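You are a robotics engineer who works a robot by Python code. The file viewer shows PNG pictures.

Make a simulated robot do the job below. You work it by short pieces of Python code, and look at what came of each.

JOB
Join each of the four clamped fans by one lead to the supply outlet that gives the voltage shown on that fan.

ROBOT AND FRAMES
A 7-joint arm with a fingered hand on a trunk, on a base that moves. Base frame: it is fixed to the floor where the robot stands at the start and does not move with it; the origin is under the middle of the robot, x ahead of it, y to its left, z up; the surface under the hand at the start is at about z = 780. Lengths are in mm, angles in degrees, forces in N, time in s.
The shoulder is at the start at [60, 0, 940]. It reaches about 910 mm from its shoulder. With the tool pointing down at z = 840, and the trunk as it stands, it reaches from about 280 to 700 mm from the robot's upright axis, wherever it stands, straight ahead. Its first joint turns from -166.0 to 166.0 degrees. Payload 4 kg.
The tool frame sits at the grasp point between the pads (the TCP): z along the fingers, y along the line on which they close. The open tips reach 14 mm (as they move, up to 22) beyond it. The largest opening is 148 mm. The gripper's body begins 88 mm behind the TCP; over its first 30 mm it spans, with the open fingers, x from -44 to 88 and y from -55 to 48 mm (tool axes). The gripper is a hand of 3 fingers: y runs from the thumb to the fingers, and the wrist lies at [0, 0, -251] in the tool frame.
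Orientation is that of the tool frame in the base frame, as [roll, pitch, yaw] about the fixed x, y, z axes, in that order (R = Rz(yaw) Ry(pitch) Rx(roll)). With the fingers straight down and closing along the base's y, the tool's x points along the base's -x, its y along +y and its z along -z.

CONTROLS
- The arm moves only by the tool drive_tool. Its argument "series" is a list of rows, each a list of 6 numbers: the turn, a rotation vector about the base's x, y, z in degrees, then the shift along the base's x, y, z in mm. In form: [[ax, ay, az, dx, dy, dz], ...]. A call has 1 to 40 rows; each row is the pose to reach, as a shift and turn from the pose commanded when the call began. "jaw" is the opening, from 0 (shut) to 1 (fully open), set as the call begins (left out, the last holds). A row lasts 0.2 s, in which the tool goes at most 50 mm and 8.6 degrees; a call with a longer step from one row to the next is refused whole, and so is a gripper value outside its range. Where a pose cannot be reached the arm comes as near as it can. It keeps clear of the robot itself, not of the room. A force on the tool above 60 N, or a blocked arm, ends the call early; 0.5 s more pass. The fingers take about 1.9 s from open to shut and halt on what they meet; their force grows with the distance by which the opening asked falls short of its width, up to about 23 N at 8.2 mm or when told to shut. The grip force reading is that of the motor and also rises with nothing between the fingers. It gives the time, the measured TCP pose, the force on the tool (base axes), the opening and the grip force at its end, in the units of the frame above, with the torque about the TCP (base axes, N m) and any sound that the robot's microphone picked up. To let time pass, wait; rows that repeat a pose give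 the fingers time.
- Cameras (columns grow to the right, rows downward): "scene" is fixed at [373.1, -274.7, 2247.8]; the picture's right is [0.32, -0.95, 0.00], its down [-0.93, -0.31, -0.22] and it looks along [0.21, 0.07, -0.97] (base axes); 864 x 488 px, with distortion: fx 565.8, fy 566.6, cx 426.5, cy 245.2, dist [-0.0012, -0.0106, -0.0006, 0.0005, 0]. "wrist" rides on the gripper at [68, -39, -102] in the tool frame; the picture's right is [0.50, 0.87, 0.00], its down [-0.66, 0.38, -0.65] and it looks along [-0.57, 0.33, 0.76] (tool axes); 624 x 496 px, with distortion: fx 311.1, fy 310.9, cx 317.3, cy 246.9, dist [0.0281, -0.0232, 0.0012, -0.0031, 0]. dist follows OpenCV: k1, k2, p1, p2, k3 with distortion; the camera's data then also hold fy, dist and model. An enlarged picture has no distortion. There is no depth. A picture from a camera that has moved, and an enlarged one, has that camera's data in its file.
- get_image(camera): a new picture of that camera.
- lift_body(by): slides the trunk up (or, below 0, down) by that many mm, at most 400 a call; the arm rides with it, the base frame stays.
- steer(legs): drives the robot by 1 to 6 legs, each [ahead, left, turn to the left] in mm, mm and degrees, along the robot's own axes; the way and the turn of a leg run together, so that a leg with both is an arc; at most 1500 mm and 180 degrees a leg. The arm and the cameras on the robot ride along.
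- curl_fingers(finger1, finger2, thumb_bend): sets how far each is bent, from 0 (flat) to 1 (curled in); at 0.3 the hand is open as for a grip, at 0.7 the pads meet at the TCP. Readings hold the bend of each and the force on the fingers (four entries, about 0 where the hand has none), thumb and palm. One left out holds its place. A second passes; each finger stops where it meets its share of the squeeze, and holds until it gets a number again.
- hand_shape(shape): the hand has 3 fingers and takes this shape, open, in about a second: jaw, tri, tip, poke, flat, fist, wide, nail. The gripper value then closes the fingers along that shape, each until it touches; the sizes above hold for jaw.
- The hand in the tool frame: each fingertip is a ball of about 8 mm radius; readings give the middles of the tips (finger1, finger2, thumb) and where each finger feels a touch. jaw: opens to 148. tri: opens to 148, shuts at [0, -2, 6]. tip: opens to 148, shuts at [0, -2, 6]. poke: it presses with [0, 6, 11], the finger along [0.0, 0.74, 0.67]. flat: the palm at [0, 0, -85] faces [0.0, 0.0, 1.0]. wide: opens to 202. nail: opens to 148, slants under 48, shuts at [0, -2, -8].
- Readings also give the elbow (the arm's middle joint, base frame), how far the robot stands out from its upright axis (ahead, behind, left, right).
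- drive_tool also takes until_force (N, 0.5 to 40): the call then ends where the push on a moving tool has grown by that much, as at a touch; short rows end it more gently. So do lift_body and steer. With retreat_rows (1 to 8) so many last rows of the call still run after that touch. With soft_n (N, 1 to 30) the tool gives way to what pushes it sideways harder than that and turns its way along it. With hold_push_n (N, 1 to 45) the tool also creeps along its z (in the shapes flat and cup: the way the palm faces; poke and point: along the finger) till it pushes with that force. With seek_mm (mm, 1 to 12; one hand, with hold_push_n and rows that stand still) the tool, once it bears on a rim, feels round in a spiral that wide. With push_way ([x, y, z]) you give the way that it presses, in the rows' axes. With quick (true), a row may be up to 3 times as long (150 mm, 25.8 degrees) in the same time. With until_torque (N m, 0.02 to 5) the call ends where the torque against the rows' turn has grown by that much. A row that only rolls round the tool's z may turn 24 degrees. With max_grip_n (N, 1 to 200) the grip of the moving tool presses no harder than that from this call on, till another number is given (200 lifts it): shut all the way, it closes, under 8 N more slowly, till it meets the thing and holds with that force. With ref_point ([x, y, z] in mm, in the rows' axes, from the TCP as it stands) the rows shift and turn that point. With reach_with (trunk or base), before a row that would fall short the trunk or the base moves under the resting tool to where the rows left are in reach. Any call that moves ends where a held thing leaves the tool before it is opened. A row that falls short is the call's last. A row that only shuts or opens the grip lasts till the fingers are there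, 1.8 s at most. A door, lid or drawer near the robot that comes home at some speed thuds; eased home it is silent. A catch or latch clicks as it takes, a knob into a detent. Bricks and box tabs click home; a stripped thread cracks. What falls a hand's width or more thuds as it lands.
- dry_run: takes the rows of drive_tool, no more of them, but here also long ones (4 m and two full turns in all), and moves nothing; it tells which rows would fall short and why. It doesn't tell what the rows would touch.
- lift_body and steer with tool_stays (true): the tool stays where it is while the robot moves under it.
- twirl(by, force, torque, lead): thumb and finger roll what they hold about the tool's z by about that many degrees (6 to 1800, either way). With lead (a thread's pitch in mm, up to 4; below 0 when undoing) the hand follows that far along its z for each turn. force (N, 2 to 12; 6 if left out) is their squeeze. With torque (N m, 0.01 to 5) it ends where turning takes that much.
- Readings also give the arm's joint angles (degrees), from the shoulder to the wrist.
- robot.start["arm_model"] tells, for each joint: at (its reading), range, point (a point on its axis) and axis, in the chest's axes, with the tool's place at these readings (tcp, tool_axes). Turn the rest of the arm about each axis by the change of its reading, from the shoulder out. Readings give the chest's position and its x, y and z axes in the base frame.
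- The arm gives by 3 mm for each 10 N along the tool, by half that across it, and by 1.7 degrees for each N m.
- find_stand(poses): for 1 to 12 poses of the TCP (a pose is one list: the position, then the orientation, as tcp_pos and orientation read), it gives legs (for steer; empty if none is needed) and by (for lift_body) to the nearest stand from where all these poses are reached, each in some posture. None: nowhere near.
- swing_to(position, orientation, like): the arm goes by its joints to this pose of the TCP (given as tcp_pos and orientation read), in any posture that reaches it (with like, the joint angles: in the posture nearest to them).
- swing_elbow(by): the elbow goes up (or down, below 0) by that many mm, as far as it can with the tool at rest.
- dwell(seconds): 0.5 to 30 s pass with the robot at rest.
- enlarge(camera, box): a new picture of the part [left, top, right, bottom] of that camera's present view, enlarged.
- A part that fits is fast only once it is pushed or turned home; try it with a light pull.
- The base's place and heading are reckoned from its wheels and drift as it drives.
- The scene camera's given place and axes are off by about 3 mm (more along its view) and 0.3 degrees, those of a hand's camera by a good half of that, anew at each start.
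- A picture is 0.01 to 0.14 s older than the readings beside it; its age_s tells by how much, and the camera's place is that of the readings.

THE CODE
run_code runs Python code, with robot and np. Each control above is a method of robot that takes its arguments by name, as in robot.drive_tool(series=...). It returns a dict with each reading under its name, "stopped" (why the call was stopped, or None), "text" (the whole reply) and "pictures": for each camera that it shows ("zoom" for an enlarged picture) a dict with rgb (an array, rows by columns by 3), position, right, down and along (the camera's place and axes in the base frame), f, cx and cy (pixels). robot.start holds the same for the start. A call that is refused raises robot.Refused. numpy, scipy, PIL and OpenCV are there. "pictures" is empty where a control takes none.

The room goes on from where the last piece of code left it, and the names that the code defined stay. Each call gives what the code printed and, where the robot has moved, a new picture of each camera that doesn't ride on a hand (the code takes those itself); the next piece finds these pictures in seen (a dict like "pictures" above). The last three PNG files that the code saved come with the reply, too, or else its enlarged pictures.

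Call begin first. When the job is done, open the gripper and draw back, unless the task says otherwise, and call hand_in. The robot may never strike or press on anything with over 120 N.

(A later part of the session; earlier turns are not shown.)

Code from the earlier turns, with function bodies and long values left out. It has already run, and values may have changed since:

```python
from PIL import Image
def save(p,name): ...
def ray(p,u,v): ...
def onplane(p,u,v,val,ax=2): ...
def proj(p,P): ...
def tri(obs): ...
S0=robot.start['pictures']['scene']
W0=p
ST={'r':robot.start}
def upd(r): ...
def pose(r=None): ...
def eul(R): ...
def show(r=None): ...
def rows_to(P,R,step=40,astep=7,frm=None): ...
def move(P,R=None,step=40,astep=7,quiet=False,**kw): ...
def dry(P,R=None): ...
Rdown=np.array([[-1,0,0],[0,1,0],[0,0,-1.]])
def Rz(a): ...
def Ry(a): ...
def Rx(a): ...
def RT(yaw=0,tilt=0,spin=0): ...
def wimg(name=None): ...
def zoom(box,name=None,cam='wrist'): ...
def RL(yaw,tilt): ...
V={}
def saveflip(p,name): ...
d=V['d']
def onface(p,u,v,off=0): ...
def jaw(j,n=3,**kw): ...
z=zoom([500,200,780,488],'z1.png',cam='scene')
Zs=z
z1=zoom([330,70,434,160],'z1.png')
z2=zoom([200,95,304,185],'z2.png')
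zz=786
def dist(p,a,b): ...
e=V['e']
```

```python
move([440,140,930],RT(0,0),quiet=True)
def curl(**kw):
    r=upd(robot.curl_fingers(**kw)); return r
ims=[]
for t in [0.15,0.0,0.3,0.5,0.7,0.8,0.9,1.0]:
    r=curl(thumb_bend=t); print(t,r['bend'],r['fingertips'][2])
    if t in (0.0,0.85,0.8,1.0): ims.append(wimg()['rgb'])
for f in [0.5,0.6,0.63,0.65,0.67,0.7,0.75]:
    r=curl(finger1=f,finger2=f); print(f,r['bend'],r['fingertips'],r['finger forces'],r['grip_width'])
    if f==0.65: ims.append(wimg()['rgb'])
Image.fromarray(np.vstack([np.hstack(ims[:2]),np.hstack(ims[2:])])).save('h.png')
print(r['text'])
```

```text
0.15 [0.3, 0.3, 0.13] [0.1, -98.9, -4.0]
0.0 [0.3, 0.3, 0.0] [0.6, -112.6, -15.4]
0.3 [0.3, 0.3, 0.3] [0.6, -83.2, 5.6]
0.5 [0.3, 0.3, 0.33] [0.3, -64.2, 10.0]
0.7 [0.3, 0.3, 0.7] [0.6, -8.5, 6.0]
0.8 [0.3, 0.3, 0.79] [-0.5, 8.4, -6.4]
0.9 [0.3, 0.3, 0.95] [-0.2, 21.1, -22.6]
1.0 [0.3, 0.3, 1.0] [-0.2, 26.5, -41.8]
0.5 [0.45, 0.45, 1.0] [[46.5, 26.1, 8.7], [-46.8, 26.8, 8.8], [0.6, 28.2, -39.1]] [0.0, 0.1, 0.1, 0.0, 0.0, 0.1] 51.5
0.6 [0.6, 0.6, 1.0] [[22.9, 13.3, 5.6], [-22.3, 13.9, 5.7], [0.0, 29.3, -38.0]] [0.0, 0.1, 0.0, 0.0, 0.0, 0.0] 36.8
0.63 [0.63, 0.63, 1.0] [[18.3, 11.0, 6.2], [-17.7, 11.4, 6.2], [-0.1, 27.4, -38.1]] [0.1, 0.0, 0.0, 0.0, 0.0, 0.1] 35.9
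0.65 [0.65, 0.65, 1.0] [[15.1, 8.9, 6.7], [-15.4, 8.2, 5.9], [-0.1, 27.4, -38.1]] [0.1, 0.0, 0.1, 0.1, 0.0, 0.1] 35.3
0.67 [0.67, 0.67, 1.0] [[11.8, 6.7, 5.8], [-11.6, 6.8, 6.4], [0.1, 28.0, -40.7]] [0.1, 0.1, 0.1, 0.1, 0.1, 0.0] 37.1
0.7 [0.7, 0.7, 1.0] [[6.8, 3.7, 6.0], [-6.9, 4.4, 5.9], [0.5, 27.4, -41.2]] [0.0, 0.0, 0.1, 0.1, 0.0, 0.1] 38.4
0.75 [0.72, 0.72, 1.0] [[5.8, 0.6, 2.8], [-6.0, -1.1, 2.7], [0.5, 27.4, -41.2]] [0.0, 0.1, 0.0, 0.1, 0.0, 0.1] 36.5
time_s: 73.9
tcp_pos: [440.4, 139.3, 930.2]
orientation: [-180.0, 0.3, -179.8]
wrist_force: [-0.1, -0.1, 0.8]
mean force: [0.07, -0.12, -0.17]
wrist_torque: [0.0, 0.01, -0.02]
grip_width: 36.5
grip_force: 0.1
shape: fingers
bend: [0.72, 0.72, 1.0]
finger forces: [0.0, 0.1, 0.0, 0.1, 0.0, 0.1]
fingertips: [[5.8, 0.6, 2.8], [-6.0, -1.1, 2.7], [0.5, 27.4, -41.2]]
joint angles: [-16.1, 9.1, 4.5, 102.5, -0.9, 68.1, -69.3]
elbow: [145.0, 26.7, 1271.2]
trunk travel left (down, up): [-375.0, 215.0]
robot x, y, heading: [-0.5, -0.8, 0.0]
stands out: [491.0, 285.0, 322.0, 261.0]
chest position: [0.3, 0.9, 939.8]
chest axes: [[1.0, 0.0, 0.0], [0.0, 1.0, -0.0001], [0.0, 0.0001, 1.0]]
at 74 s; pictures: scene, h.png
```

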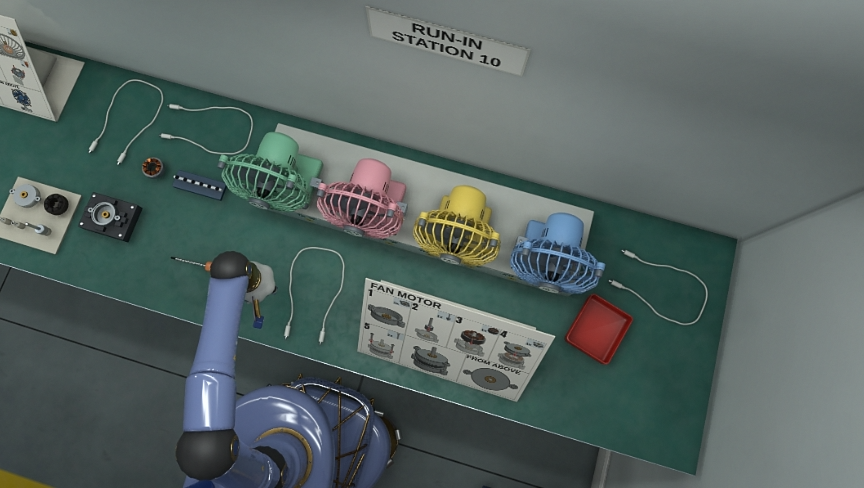

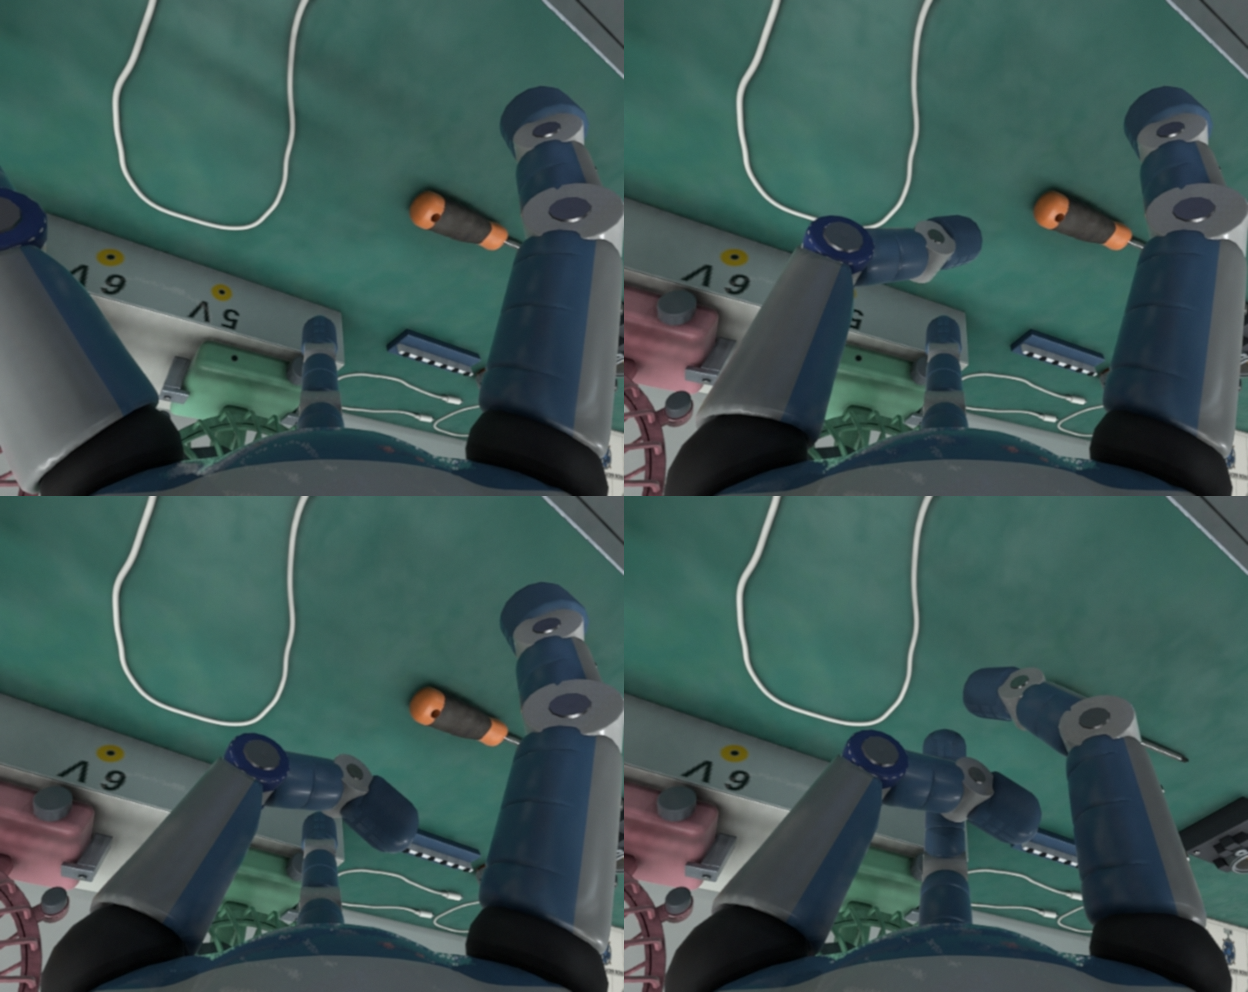

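```python
upd(robot.hand_shape(shape='jaw'))
move([400,200,980],RL(-60,0),quiet=True)
r=dry([280,330,900],RL(-90,0))
move([330,300,950],RL(-110,0)); V['f']=wimg(); saveflip(V['f'],'f.png'); print(ST['r']['joint angles'],V['f']['position'])
zoom([170,340,430,488],'z1.png',cam='scene')
```

```text
every row is in reach
fingertips at the last pose, as now bent (base frame): [[352.0, 370.0, 894.0], [281.0, 247.0, 894.0], [210.0, 370.0, 894.0]]
t 80.1 pos [331.4, 301.0, 949.5] ori [179.7, 0.2, 40.2] F [-0.8, -0.3, 0.2] T [-0.01, 0.03, -0.04] w 147.3 gf 0.0 ff [0.1, 0.0, 0.1, 0.0, 0.0, 0.0] stop None
[-40.4, 8.8, 8.5, 99.5, -1.5, 72.0, 99.1] [ 358.   375.9 1052.6]
at 80 s; pictures: scene, f.png, z1.png
```

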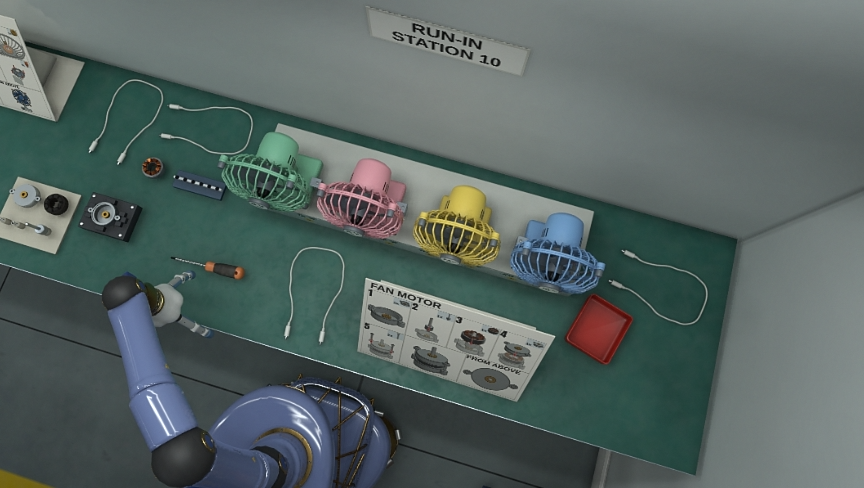

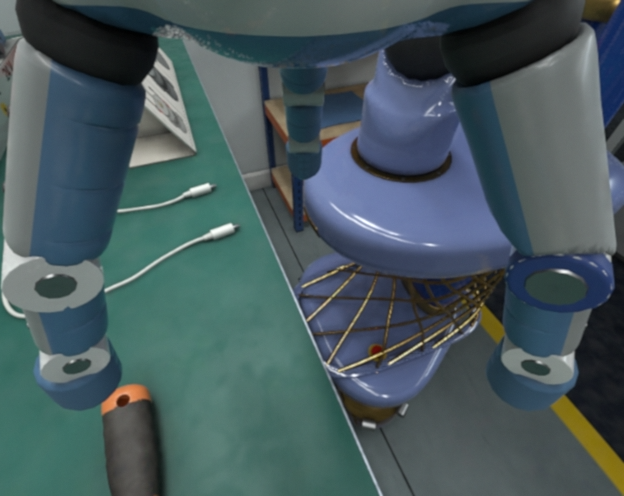

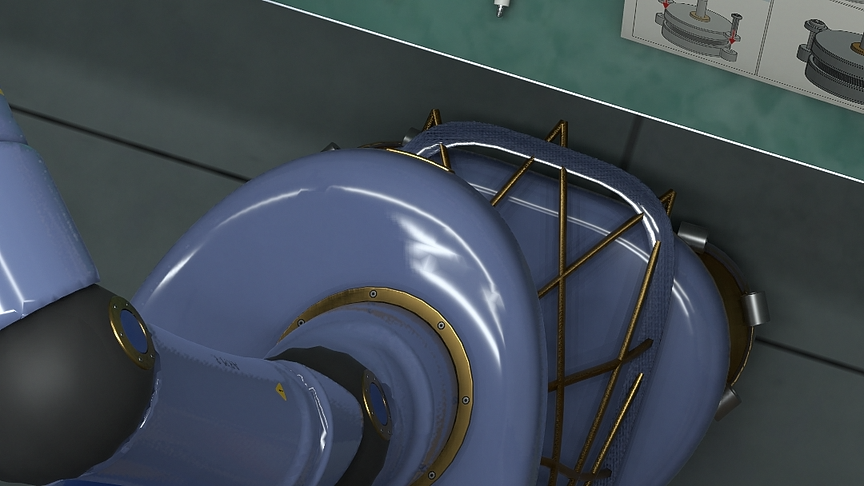

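```python
tT=np.array([np.cos(np.radians(30)),0.5,0]); PP=-8*tT+np.array([0,0,6.])
def RG(psi,th,phi=0): return Rz(psi)@Rx(phi)@Ry(-th)@Rz(-150)@Rdown
def gmove(P,R,**kw): return move(np.array(P,float)-R@PP,R,**kw)
def tips(r=None):
    r=r or ST['r']; p,R=pose(r); return np.array(r['fingertips'])@R.T+p
def pinch(r=None):
    p,R=pose(r); return p+R@PP
move([420,200,950],RG(90,0),quiet=True)
gmove([420,150,900],RG(189,0))
print(ST['r']['joint angles'])
curl(finger1=1.0); curl(finger1=1.0)
curl(finger2=0.61,thumb_bend=0.61); r=curl(finger2=0.61,thumb_bend=0.61); print(r['fingertips'],r['bend'])
gmove([410,160,805],RG(189,0))
r=gmove([410,160,775],RG(189,0),step=3,until_force=3); print(tips(),r['text'])
```

```text
t 86.4 pos [410.3, 151.1, 906.4] ori [179.9, 0.0, -141.2] F [0.6, -0.4, 0.4] T [0.0, 0.0, -0.03] w 147.3 gf 0.1 ff [0.0, 0.1, 0.0, 0.1, 0.0, 0.1] stop None
[-10.7, 7.0, 13.5, 110.0, -1.7, 63.2, -103.9]
[[-17.6, -10.0, -45.5], [-21.2, 12.9, 5.4], [0.0, -17.8, -1.1]] [1.0, 0.6, 0.62]
t 92.4 pos [402.8, 157.8, 810.5] ori [-179.9, 0.1, -140.7] F [0.6, -0.8, -0.2] T [-0.02, 0.03, 0.01] w 32.9 gf 0.1 ff [0.0, 0.0, 0.0, 0.0, 0.0, 0.0] stop None
t 94.3 pos [402.2, 158.7, 795.0] ori [-180.0, 0.2, -140.7] F [-0.1, 0.4, 2.6] T [0.1, -0.02, 0.02] w 32.9 gf 1.2 ff [0.0, 2.5, 0.1, 0.0, 0.0, 0.0] stop stopped in row 7: the force on the tool changed by as much as was asked; the commanded pose now lies on the row's line, as far along as the tool got
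[[422.  162.  840.6]
 [410.9 180.8 789.1]
 [411.9 146.5 796.4]] time_s: 94.3
tcp_pos: [402.2, 158.7, 795.0]
orientation: [-180.0, 0.2, -140.7]
wrist_force: [-0.1, 0.4, 2.6]
wrist_torque: [0.1, -0.02, 0.02]
grip_width: 32.9
grip_force: 1.2
shape: fingers
bend: [1.0, 0.61, 0.62]
finger forces: [0.0, 2.5, 0.1, 0.0, 0.0, 0.0]
fingertips: [[-17.6, -10.0, -45.5], [-20.7, 11.6, 6.0], [0.2, -15.6, -1.4]]
touch: [-, [-20.3, 12.0, 14.6], -]
joint angles: [-12.6, 16.1, 13.7, 120.6, -5.4, 43.6, -99.5]
elbow: [180.9, 35.1, 1254.2]
joints allow a turn about the tool's z of: [330.0, -120.0]
trunk travel left (down, up): [-375.0, 215.0]
robot x, y, heading: [-0.5, -0.8, 0.0]
stands out: [459.0, 285.0, 322.0, 261.0]
chest position: [0.3, 0.9, 939.8]
chest axes: [[1.0, 0.0, 0.0], [0.0, 1.0, -0.0001], [0.0, 0.0001, 1.0]]
stopped in row 7: the force on the tool changed by as much as was asked; the commanded pose now lies on the row's line, as far along as the tool got
at 94 s; pictures: scene
```

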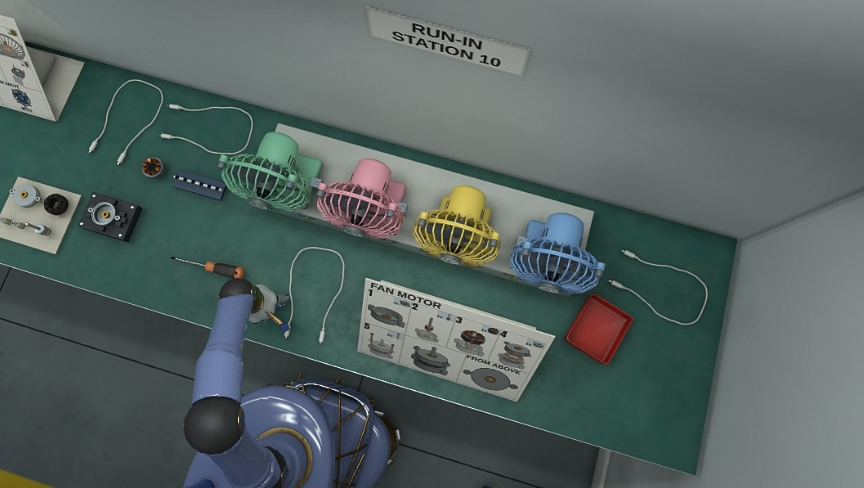

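```python
gmove([410,160,850],RG(189,0),quiet=True)
for t in [0.55,0.55,0.58,0.6,0.61,0.63,0.65,0.67,0.7,0.67,0.63,0.61,0.58]:
    r=curl(thumb_bend=t); print(t,r['bend'],r['fingertips'],r['finger forces'])
wimg('w.png')
```

```text
0.55 [1.0, 0.61, 0.56] [[-17.6, -10.0, -45.5], [-20.7, 11.6, 6.0], [0.5, -26.3, -0.7]] [0.0, 0.0, 0.0, 0.1, 0.0, 0.0]
0.55 [1.0, 0.61, 0.56] [[-17.6, -10.0, -45.5], [-20.7, 11.6, 6.0], [0.5, -26.3, -0.7]] [0.0, 0.0, 0.0, 0.0, 0.1, 0.0]
0.58 [1.0, 0.61, 0.58] [[-17.6, -10.0, -45.5], [-20.7, 11.6, 6.0], [-0.3, -23.5, -2.7]] [0.0, 0.0, 0.0, 0.1, 0.1, 0.0]
0.6 [1.0, 0.61, 0.61] [[-17.6, -10.0, -45.5], [-20.7, 11.6, 6.0], [-0.2, -18.3, -2.3]] [0.0, 0.0, 0.0, 0.0, 0.1, 0.0]
0.61 [1.0, 0.61, 0.62] [[-17.6, -10.0, -45.5], [-20.7, 11.6, 6.0], [0.4, -16.7, -2.1]] [0.0, 0.0, 0.1, 0.1, 0.1, 0.0]
0.63 [1.0, 0.61, 0.64] [[-17.6, -10.0, -45.5], [-20.7, 11.6, 6.0], [-0.2, -13.0, -1.4]] [0.1, 0.0, 0.1, 0.0, 0.0, 0.0]
0.65 [1.0, 0.61, 0.66] [[-17.6, -10.0, -45.5], [-20.7, 11.6, 6.0], [-0.2, -9.4, -1.2]] [0.1, 0.0, 0.1, 0.1, 0.0, 0.0]
0.67 [1.0, 0.61, 0.68] [[-17.6, -10.0, -45.5], [-20.7, 11.6, 6.0], [1.0, -7.0, -0.2]] [0.0, 0.0, 0.0, 0.0, 0.0, 0.1]
0.7 [1.0, 0.61, 0.72] [[-17.6, -10.0, -45.5], [-20.7, 11.6, 6.0], [-0.1, -1.4, -1.3]] [0.1, 0.0, 0.1, 0.0, 0.0, 0.0]
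0.67 [1.0, 0.61, 0.68] [[-17.6, -10.0, -45.5], [-20.7, 11.6, 6.0], [0.6, -7.6, -1.1]] [0.1, 0.2, 0.0, 0.1, 0.0, 0.0]
0.63 [1.0, 0.61, 0.64] [[-17.6, -10.0, -45.5], [-20.7, 11.6, 6.0], [0.4, -13.0, -0.6]] [0.0, 0.0, 0.0, 0.0, 0.0, 0.0]
0.61 [1.0, 0.61, 0.63] [[-17.6, -10.0, -45.5], [-20.7, 11.6, 6.0], [-0.1, -15.9, -0.7]] [0.1, 0.0, 0.0, 0.0, 0.0, 0.0]
0.58 [1.0, 0.61, 0.58] [[-17.6, -10.0, -45.5], [-20.7, 11.6, 6.0], [0.0, -22.9, -0.6]] [0.0, 0.0, 0.1, 0.0, 0.0, 0.0]
at 107 s; pictures: scene, w.png
```

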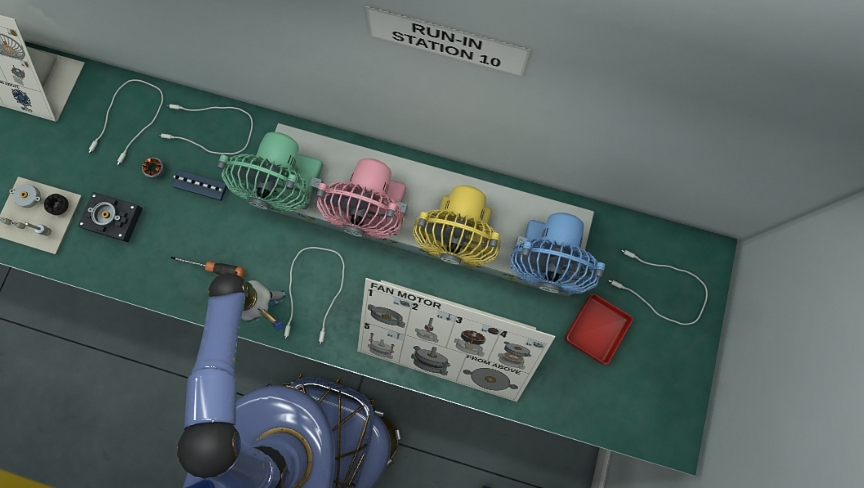

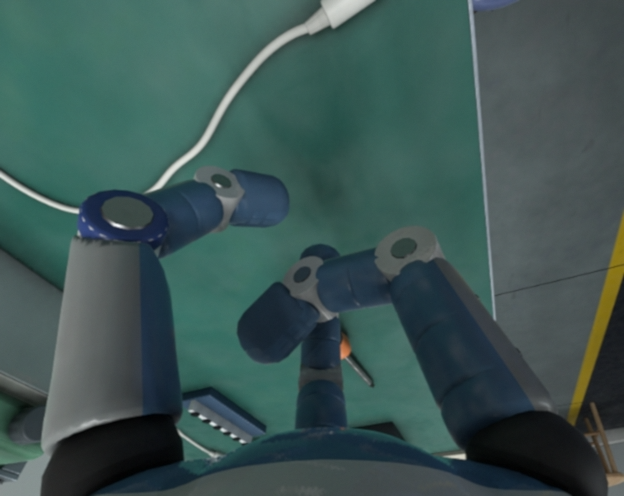

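```python
for sh in ['jaw','tri']:
    upd(robot.hand_shape(shape=sh)); r=jaw(0.25); print(sh,r['bend'],r['fingertips'])
    r=curl(finger1=1.0); print(r['bend'],r['fingertips'])
    for t in [0.6,0.63,0.66,0.69,0.72,0.6]:
        r=curl(finger2=t,thumb_bend=t); print(t,r['bend'],r['fingertips'],r['finger forces'])
wimg('w.png')
```

```text
jaw [0.6, 0.6, 0.6] [[22.9, 12.9, 6.1], [-21.8, 12.8, 6.5], [-0.5, -26.7, 5.9]]
[0.87, 0.6, 0.6] [[-13.9, -8.2, -19.7], [-23.1, 13.3, 5.8], [-0.5, -26.7, 5.9]]
0.6 [0.99, 0.6, 0.61] [[-18.4, -10.3, -43.2], [-23.1, 13.3, 5.8], [0.1, -18.2, -1.1]] [0.0, 0.1, 0.0, 0.0, 0.1, 0.1]
0.63 [1.0, 0.63, 0.64] [[-18.1, -10.2, -46.0], [-17.9, 9.7, 5.8], [-0.5, -13.4, -0.7]] [0.0, 0.0, 0.0, 0.0, 0.1, 0.1]
0.66 [1.0, 0.66, 0.67] [[-18.1, -10.2, -46.0], [-12.3, 7.3, 6.7], [0.0, -8.7, -1.4]] [0.0, 0.0, 0.0, 0.0, 0.0, 0.0]
0.69 [1.0, 0.68, 0.7] [[-18.1, -10.2, -46.0], [-8.7, 6.5, 6.4], [0.9, -4.3, -0.1]] [0.1, 0.0, 0.1, 0.0, 0.0, 0.0]
0.72 [1.0, 0.69, 0.72] [[-18.1, -10.2, -46.0], [-8.0, 6.8, 6.6], [-0.3, -2.5, -0.1]] [0.0, 0.1, 0.0, 0.1, 0.0, 0.0]
0.6 [1.0, 0.6, 0.61] [[-18.1, -10.2, -46.0], [-22.3, 13.1, 6.0], [-0.1, -19.3, -0.7]] [0.1, 0.0, 0.1, 0.1, 0.0, 0.0]
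tri [0.6, 0.6, 0.6] [[23.3, 13.5, 5.2], [-23.5, 13.4, 5.7], [-0.5, -25.5, 5.1]]
[0.87, 0.6, 0.6] [[-14.4, -7.7, -19.5], [-23.5, 13.4, 5.7], [-0.5, -25.5, 5.1]]
0.6 [1.0, 0.6, 0.61] [[-18.0, -10.4, -45.2], [-23.5, 13.4, 5.7], [-0.5, -18.3, -1.1]] [0.0, 0.0, 0.1, 0.0, 0.0, 0.1]
0.63 [1.0, 0.63, 0.64] [[-18.0, -10.4, -45.2], [-18.0, 9.9, 6.1], [-0.2, -13.5, -1.9]] [0.0, 0.0, 0.0, 0.0, 0.0, 0.0]
0.66 [1.0, 0.66, 0.67] [[-18.0, -10.4, -45.2], [-12.6, 8.4, 6.7], [0.1, -8.1, -0.5]] [0.0, 0.0, 0.1, 0.1, 0.0, 0.1]
0.69 [1.0, 0.68, 0.7] [[-18.0, -10.4, -45.2], [-9.2, 5.9, 6.6], [0.0, -4.1, 0.0]] [0.1, 0.0, 0.0, 0.0, 0.0, 0.0]
0.72 [1.0, 0.69, 0.72] [[-18.0, -10.4, -45.2], [-8.5, 7.1, 6.2], [0.3, -2.0, -0.5]] [0.0, 0.0, 0.0, 0.1, 0.0, 0.0]
0.6 [1.0, 0.6, 0.61] [[-18.0, -10.4, -45.2], [-23.6, 12.5, 5.2], [-0.3, -19.1, -1.0]] [0.0, 0.0, 0.1, 0.0, 0.1, 0.1]
at 129 s; pictures: scene, w.png
```

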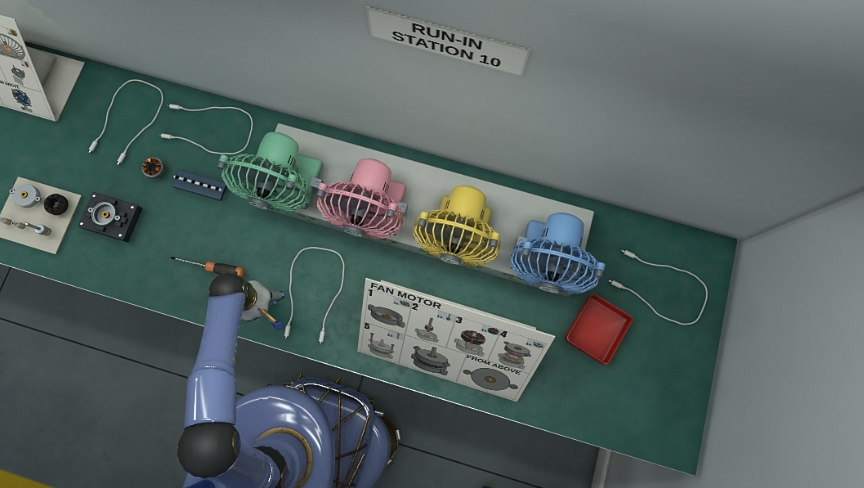

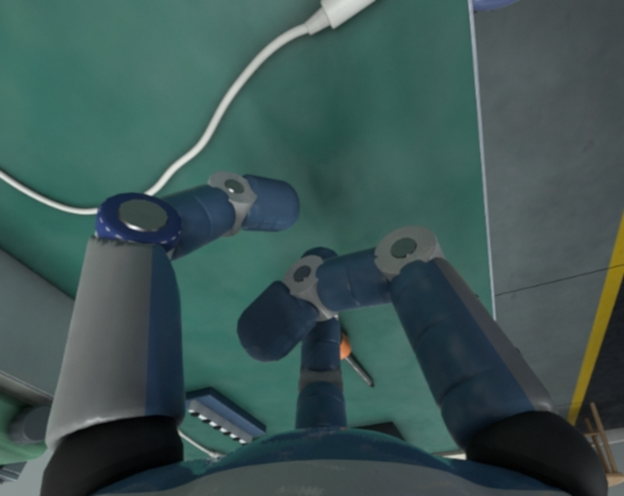

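```python
PP=np.array([0,8.,6.]); TZ=780.5
def RG(psi,th,phi=0): return Rz(psi)@Rx(phi)@Ry(-th)@Rz(90)@Rdown
gmove([410,160,880],pose()[1],quiet=True)
upd(robot.hand_shape(shape='jaw')); curl(thumb_bend=1.0); curl(thumb_bend=1.0); curl(finger1=0.6,finger2=0.6); r=curl(finger1=0.6,finger2=0.6); print(r['fingertips'])
gmove([400,120,860],RG(189,0)); print(ST['r']['joint angles'])
gmove([361.6,96.6,815],RG(189,0)); gmove([361.6,96.6,815],RG(189,0))
p=wimg('w.png'); print(tips())
from PIL import ImageDraw
def mark(p,pts,name,col=(255,0,0),s=3):
    im=Image.fromarray(p['rgb']); dr=ImageDraw.Draw(im)
    for u,v in proj(p,pts): dr.line([u-s,v,u+s,v],fill=col); dr.line([u,v-s,u,v+s],fill=col)
    im.save(name)
z=zoom([230,110,430,270]); mark(z,np.vstack([tips(),[[339.7,93.4,786],[349,94.6,786],[374.3,98.6,786]]]),'z.png')
```

```text
[[22.7, 13.1, 5.9], [-22.7, 13.3, 6.2], [0.6, 27.5, -40.2]]
t 139.6 pos [393.7, 119.7, 864.2] ori [-179.9, -0.2, 99.0] F [0.4, 1.4, -0.5] T [-0.01, 0.0, 0.0] w 37.8 gf 0.1 ff [0.1, 0.0, 0.1, 0.0, 0.0, 0.0] stop None
[-15.9, 5.6, 3.9, 119.6, -0.2, 54.8, 10.9]
t 140.5 pos [353.6, 94.8, 821.8] ori [180.0, -0.2, 98.9] F [-0.1, -0.2, -0.2] T [0.01, -0.01, 0.03] w 37.8 gf 0.1 ff [0.0, 0.1, 0.0, 0.0, 0.1, 0.1] stop None
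t 141.1 pos [353.9, 96.3, 821.2] ori [180.0, 0.3, 98.9] F [0.0, 0.6, -0.3] T [0.01, -0.01, -0.01] w 37.7 gf 0.1 ff [0.1, 0.0, 0.1, 0.1, 0.0, 0.0] stop None
[[363.3 120.7 815.2]
 [370.6  75.9 815.1]
 [382.7 101.3 859.4]]
at 141 s; pictures: scene, w.png, z.png
```

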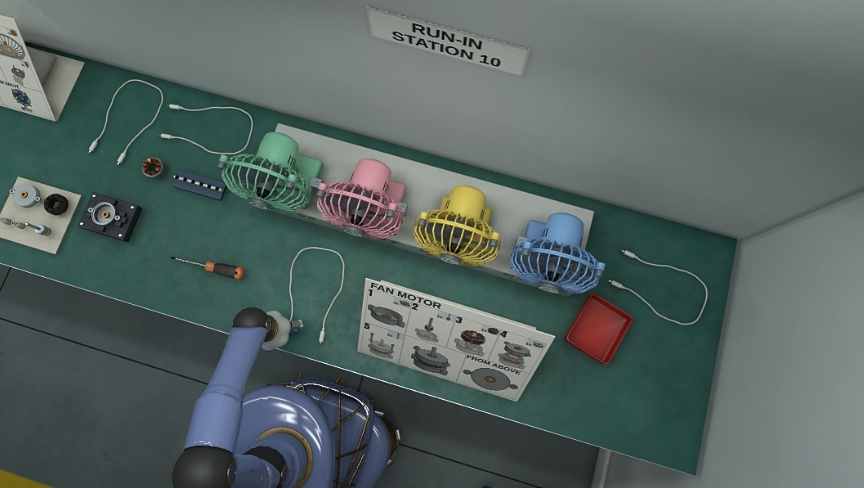

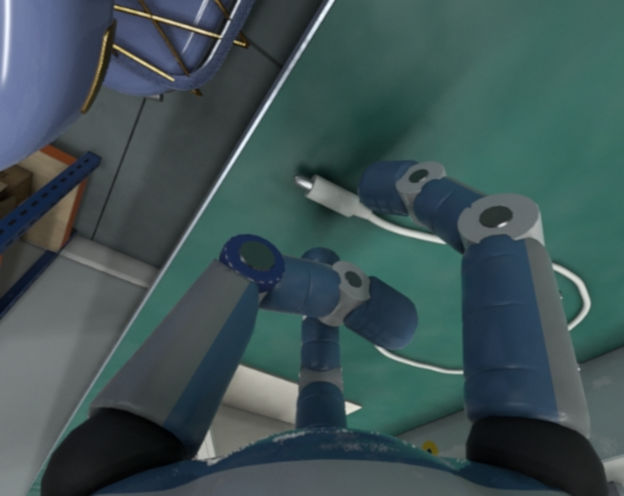

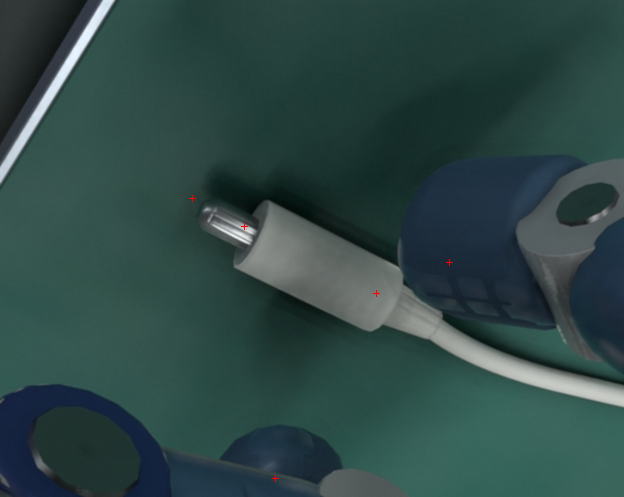

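```python
def rel(d,rv=(0,0,0),n=1,**kw):
    rows=[list(map(float,np.r_[np.array(rv)*i/n,np.array(d)*i/n])) for i in range(1,n+1)]
    return upd(robot.drive_tool(series=rows,**kw))
gmove([362.5,96,795],RG(189,0))
r=rel([0,0,-12],n=8,until_force=2); show(); print(tips())
r=curl(finger1=0.75,finger2=0.75); show(); print(r['fingertips'],r['bend'],r.get('touch'))
r=curl(finger1=0.75,finger2=0.75); show(); print(r['fingertips'],r['bend'],r.get('touch'))
z=zoom([230,130,430,290],'z1.png')
r=rel([0,0,30],n=5); show(); print(r['fingertips'],r['bend'],r.get('touch'))
z=zoom([230,130,430,290],'z2.png')
```

```text
t 141.7 pos [353.4, 94.9, 800.9] ori [-179.9, -0.3, 99.0] F [0.6, 0.5, 0.0] T [0.03, 0.01, 0.07] w 37.8 gf 0.1 ff [0.0, 0.0, 0.0, 0.0, 0.1, 0.1] stop None
t 143.2 pos [354.4, 95.9, 794.8] ori [-180.0, -0.3, 99.0] F [-0.7, 0.5, -0.3] T [0.0, 0.0, -0.02] w 36.8 gf 0.0 ff [0.0, 0.1, 0.0, 0.0, 0.0, 0.0] stop stopped in row 5: the force on the tool changed by as much as was asked; the commanded pose now lies on the row's line, as far along as the tool got
[[363.8 120.5 789.4]
 [370.4  75.  789.5]
 [383.2 100.6 833. ]]
t 144.4 pos [353.8, 94.3, 796.9] ori [-180.0, -0.3, 99.0] F [0.5, -0.2, 2.5] T [-0.01, -0.01, -0.01] w 36.4 gf 6.3 ff [6.0, 6.7, 0.0, 0.1, 0.1, 0.0] stop None
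[[8.9, 3.3, 3.8], [-11.3, 2.9, 4.3], [0.5, 28.2, -40.5]] [0.7, 0.69, 1.0] [[3.8, 3.5, 6.1], [-5.8, 3.1, 7.2], None]
t 145.3 pos [353.8, 94.4, 797.2] ori [-180.0, -0.3, 99.0] F [1.0, -0.8, 3.0] T [0.01, -0.04, -0.02] w 36.5 gf 9.3 ff [9.1, 9.3, 0.0, 0.1, 0.0, 0.0] stop None
[[10.0, 2.2, 4.8], [-10.1, 3.2, 4.6], [-0.9, 27.9, -38.8]] [0.7, 0.7, 1.0] [[5.1, 2.1, 8.1], [-4.6, 2.7, 6.6], None]
t 146.7 pos [354.3, 95.1, 826.2] ori [-180.0, -0.3, 99.1] F [0.4, -0.4, 0.7] T [0.0, -0.01, -0.03] w 36.4 gf 8.3 ff [8.4, 8.0, 0.1, 0.0, 0.0, 0.0] stop None
[[10.0, 2.2, 4.8], [-9.3, 2.0, 3.8], [-0.9, 27.9, -38.8]] [0.7, 0.7, 1.0] [[5.0, 3.4, 9.5], [-5.0, 3.2, 9.7], None]
at 147 s; pictures: scene, z1.png, z2.png
```

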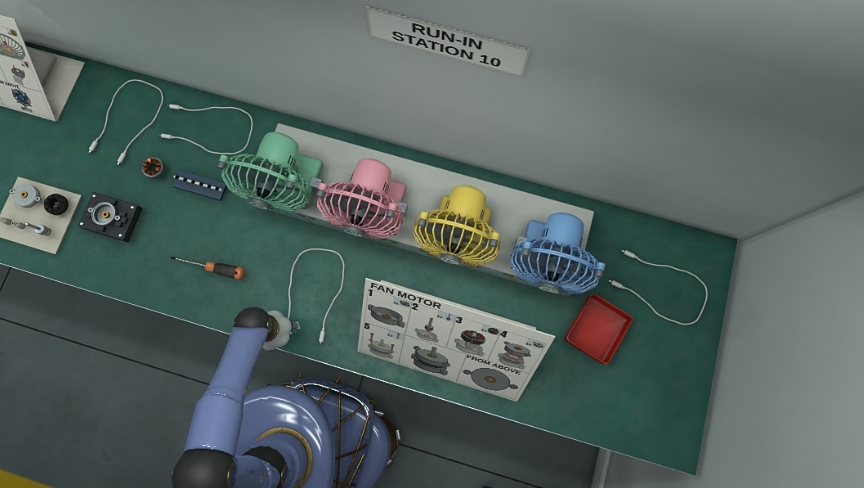

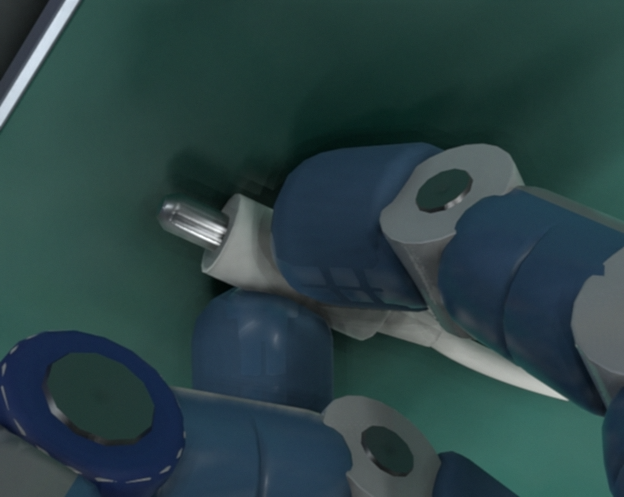

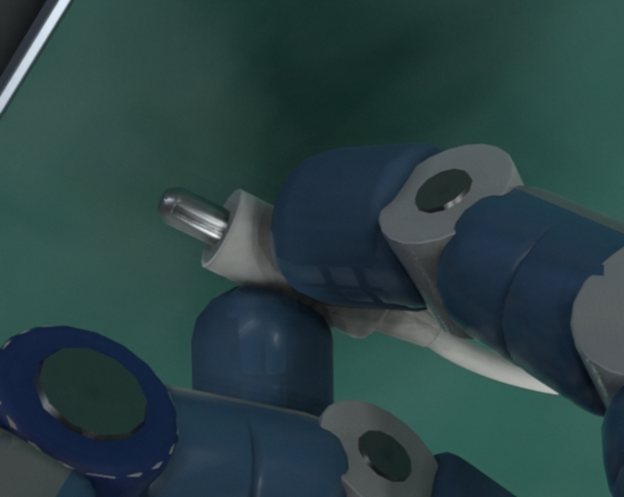

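```python
for i in range(3):
    r=upd(robot.dwell(seconds=5)); print(r['fingertips'][:2],r['finger forces'][:2],r.get('touch'))
z=zoom([230,130,430,290],'z2.png')
```

```text
[[10.0, 2.2, 4.8], [-9.3, 2.0, 3.8]] [8.5, 8.1] [[5.0, 3.7, 10.5], [-5.1, 2.2, 9.3], None]
[[10.0, 2.2, 4.8], [-9.3, 2.0, 3.8]] [8.5, 7.9] [[4.7, 3.0, 10.0], [-5.0, 2.6, 8.8], None]
[[10.0, 2.2, 4.8], [-9.3, 2.0, 3.8]] [8.5, 8.0] [[4.6, 2.6, 9.6], [-4.6, 2.6, 9.4], None]
at 162 s; pictures: scene, z2.png
```

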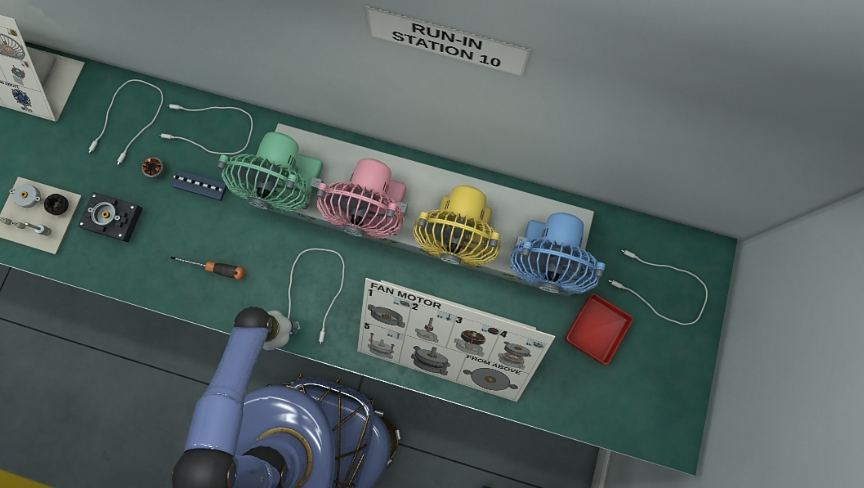

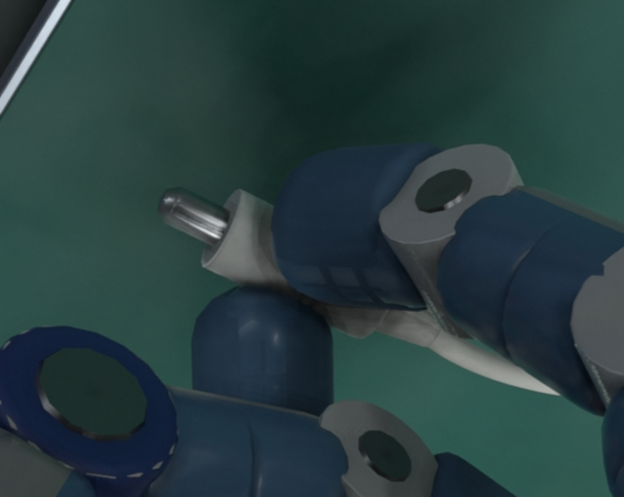

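```python
gmove([430,110,1000],RG(189,0),step=20)
print(ST['r']['fingertips'],ST['r'].get('touch'))
wimg('w.png'); zoom([220,220,400,370],'z1.png',cam='scene')
```

```text
t 164.1 pos [422.5, 106.9, 1005.4] ori [179.8, 0.3, 98.9] F [-0.7, -0.7, -0.4] T [0.0, 0.01, 0.02] w 36.3 gf 8.1 ff [8.3, 8.4, 0.0, 0.0, 0.1, 0.0] stop None
[[10.0, 2.2, 4.8], [-9.3, 2.0, 3.8], [-0.9, 27.9, -38.8]] [[5.2, 3.2, 9.7], [-5.2, 2.7, 8.8], None]
at 164 s; pictures: scene, w.png, z1.png
```

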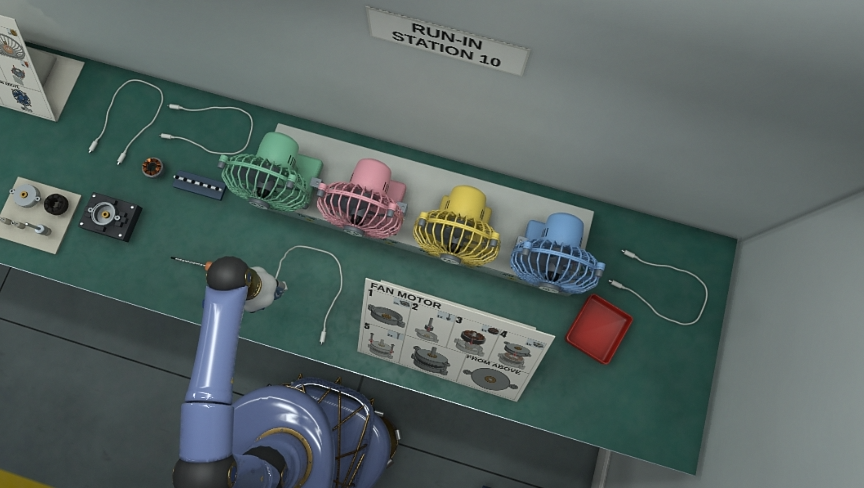

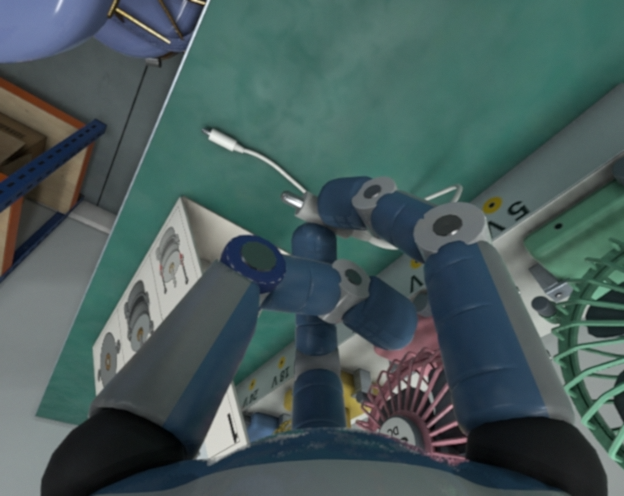

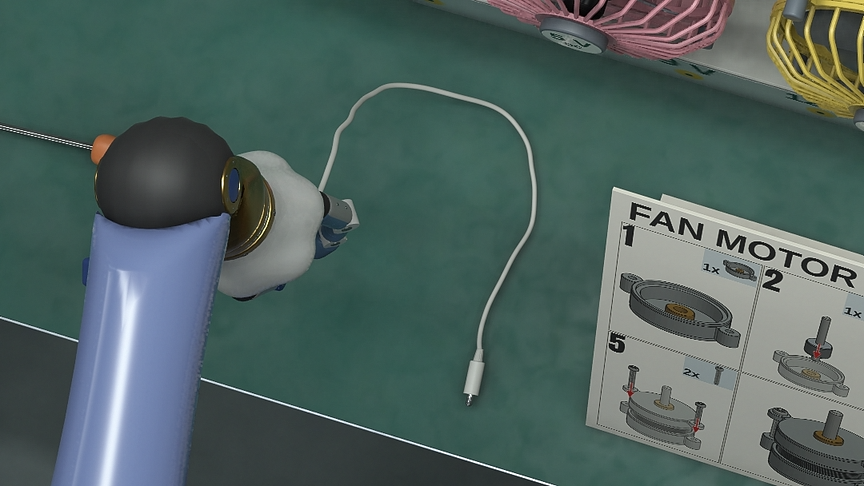

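```python
gmove([450,130,1150],RG(230,0),step=20)
wimg('w1.png')
gmove([460,130,1280],RG(270,0),step=20); print(ST['r']['joint angles'],ST['r'].get('touch'))
wimg('w.png'); zoom([160,200,400,400],'z1.png',cam='scene')
```

```text
t 166.1 pos [445.8, 125.2, 1156.7] ori [-179.7, 0.3, 140.4] F [0.0, -0.2, -0.2] T [-0.01, 0.03, 0.04] w 36.3 gf 8.6 ff [8.5, 8.6, 0.0, 0.0, 0.1, 0.1] stop None
t 167.7 pos [446.6, 124.3, 1173.4] ori [179.7, 0.3, 145.9] F [-0.1, 0.1, 0.4] T [-0.04, 0.02, 0.02] w 36.2 gf 8.4 ff [8.7, 8.5, 0.1, 0.1, 0.0, 0.1] stop None
[-17.7, 16.0, 0.0, 48.9, 0.0, 114.7, -38.1] [[5.0, 3.4, 11.3], [-4.9, 4.4, 9.7], None]
at 168 s; pictures: scene, w1.png, w.png, z1.png
```

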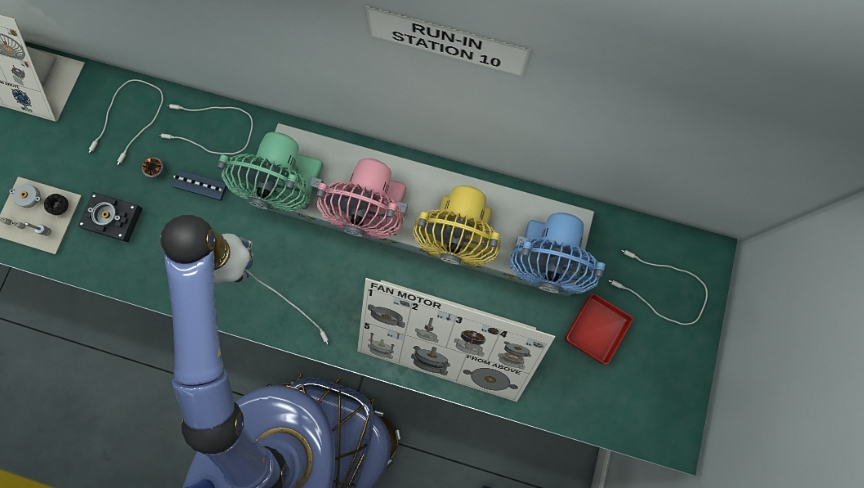

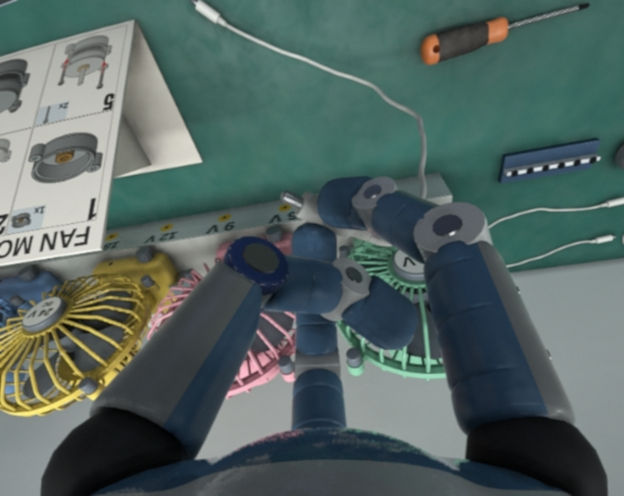

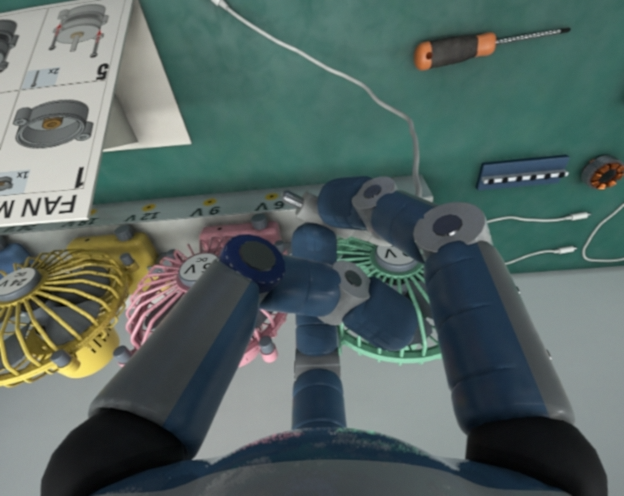

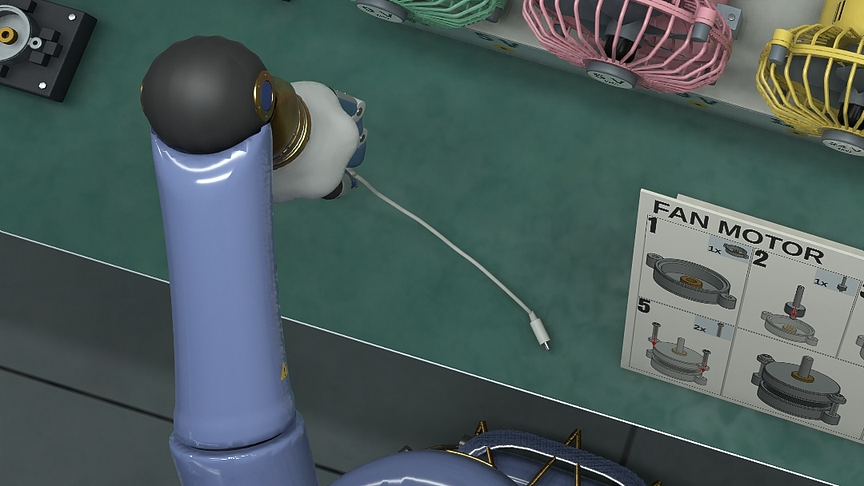

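```python
gmove([440,90,1150],RG(260,0),step=20)
r=upd(robot.lift_body(by=190)); show(); print(r['trunk travel left (down, up)'])
upd(robot.dwell(seconds=2))
wimg('w.png'); zoom([160,200,400,400],'z1.png',cam='scene')
```

```text
t 169.6 pos [439.4, 82.8, 1154.7] ori [-179.7, 0.1, 169.9] F [-0.2, -0.6, 0.2] T [0.0, 0.0, -0.02] w 36.2 gf 9.0 ff [8.7, 8.5, 0.0, 0.0, 0.0, 0.1] stop None
t 172.7 pos [440.2, 82.1, 1343.9] ori [-179.7, 0.1, 169.8] F [0.5, 0.0, 0.0] T [-0.03, -0.01, 0.03] w 36.2 gf 8.7 ff [8.9, 8.8, 0.1, 0.0, 0.1, 0.0] stop None
[-565.0, 25.0]
at 176 s; pictures: scene, w.png, z1.png
```

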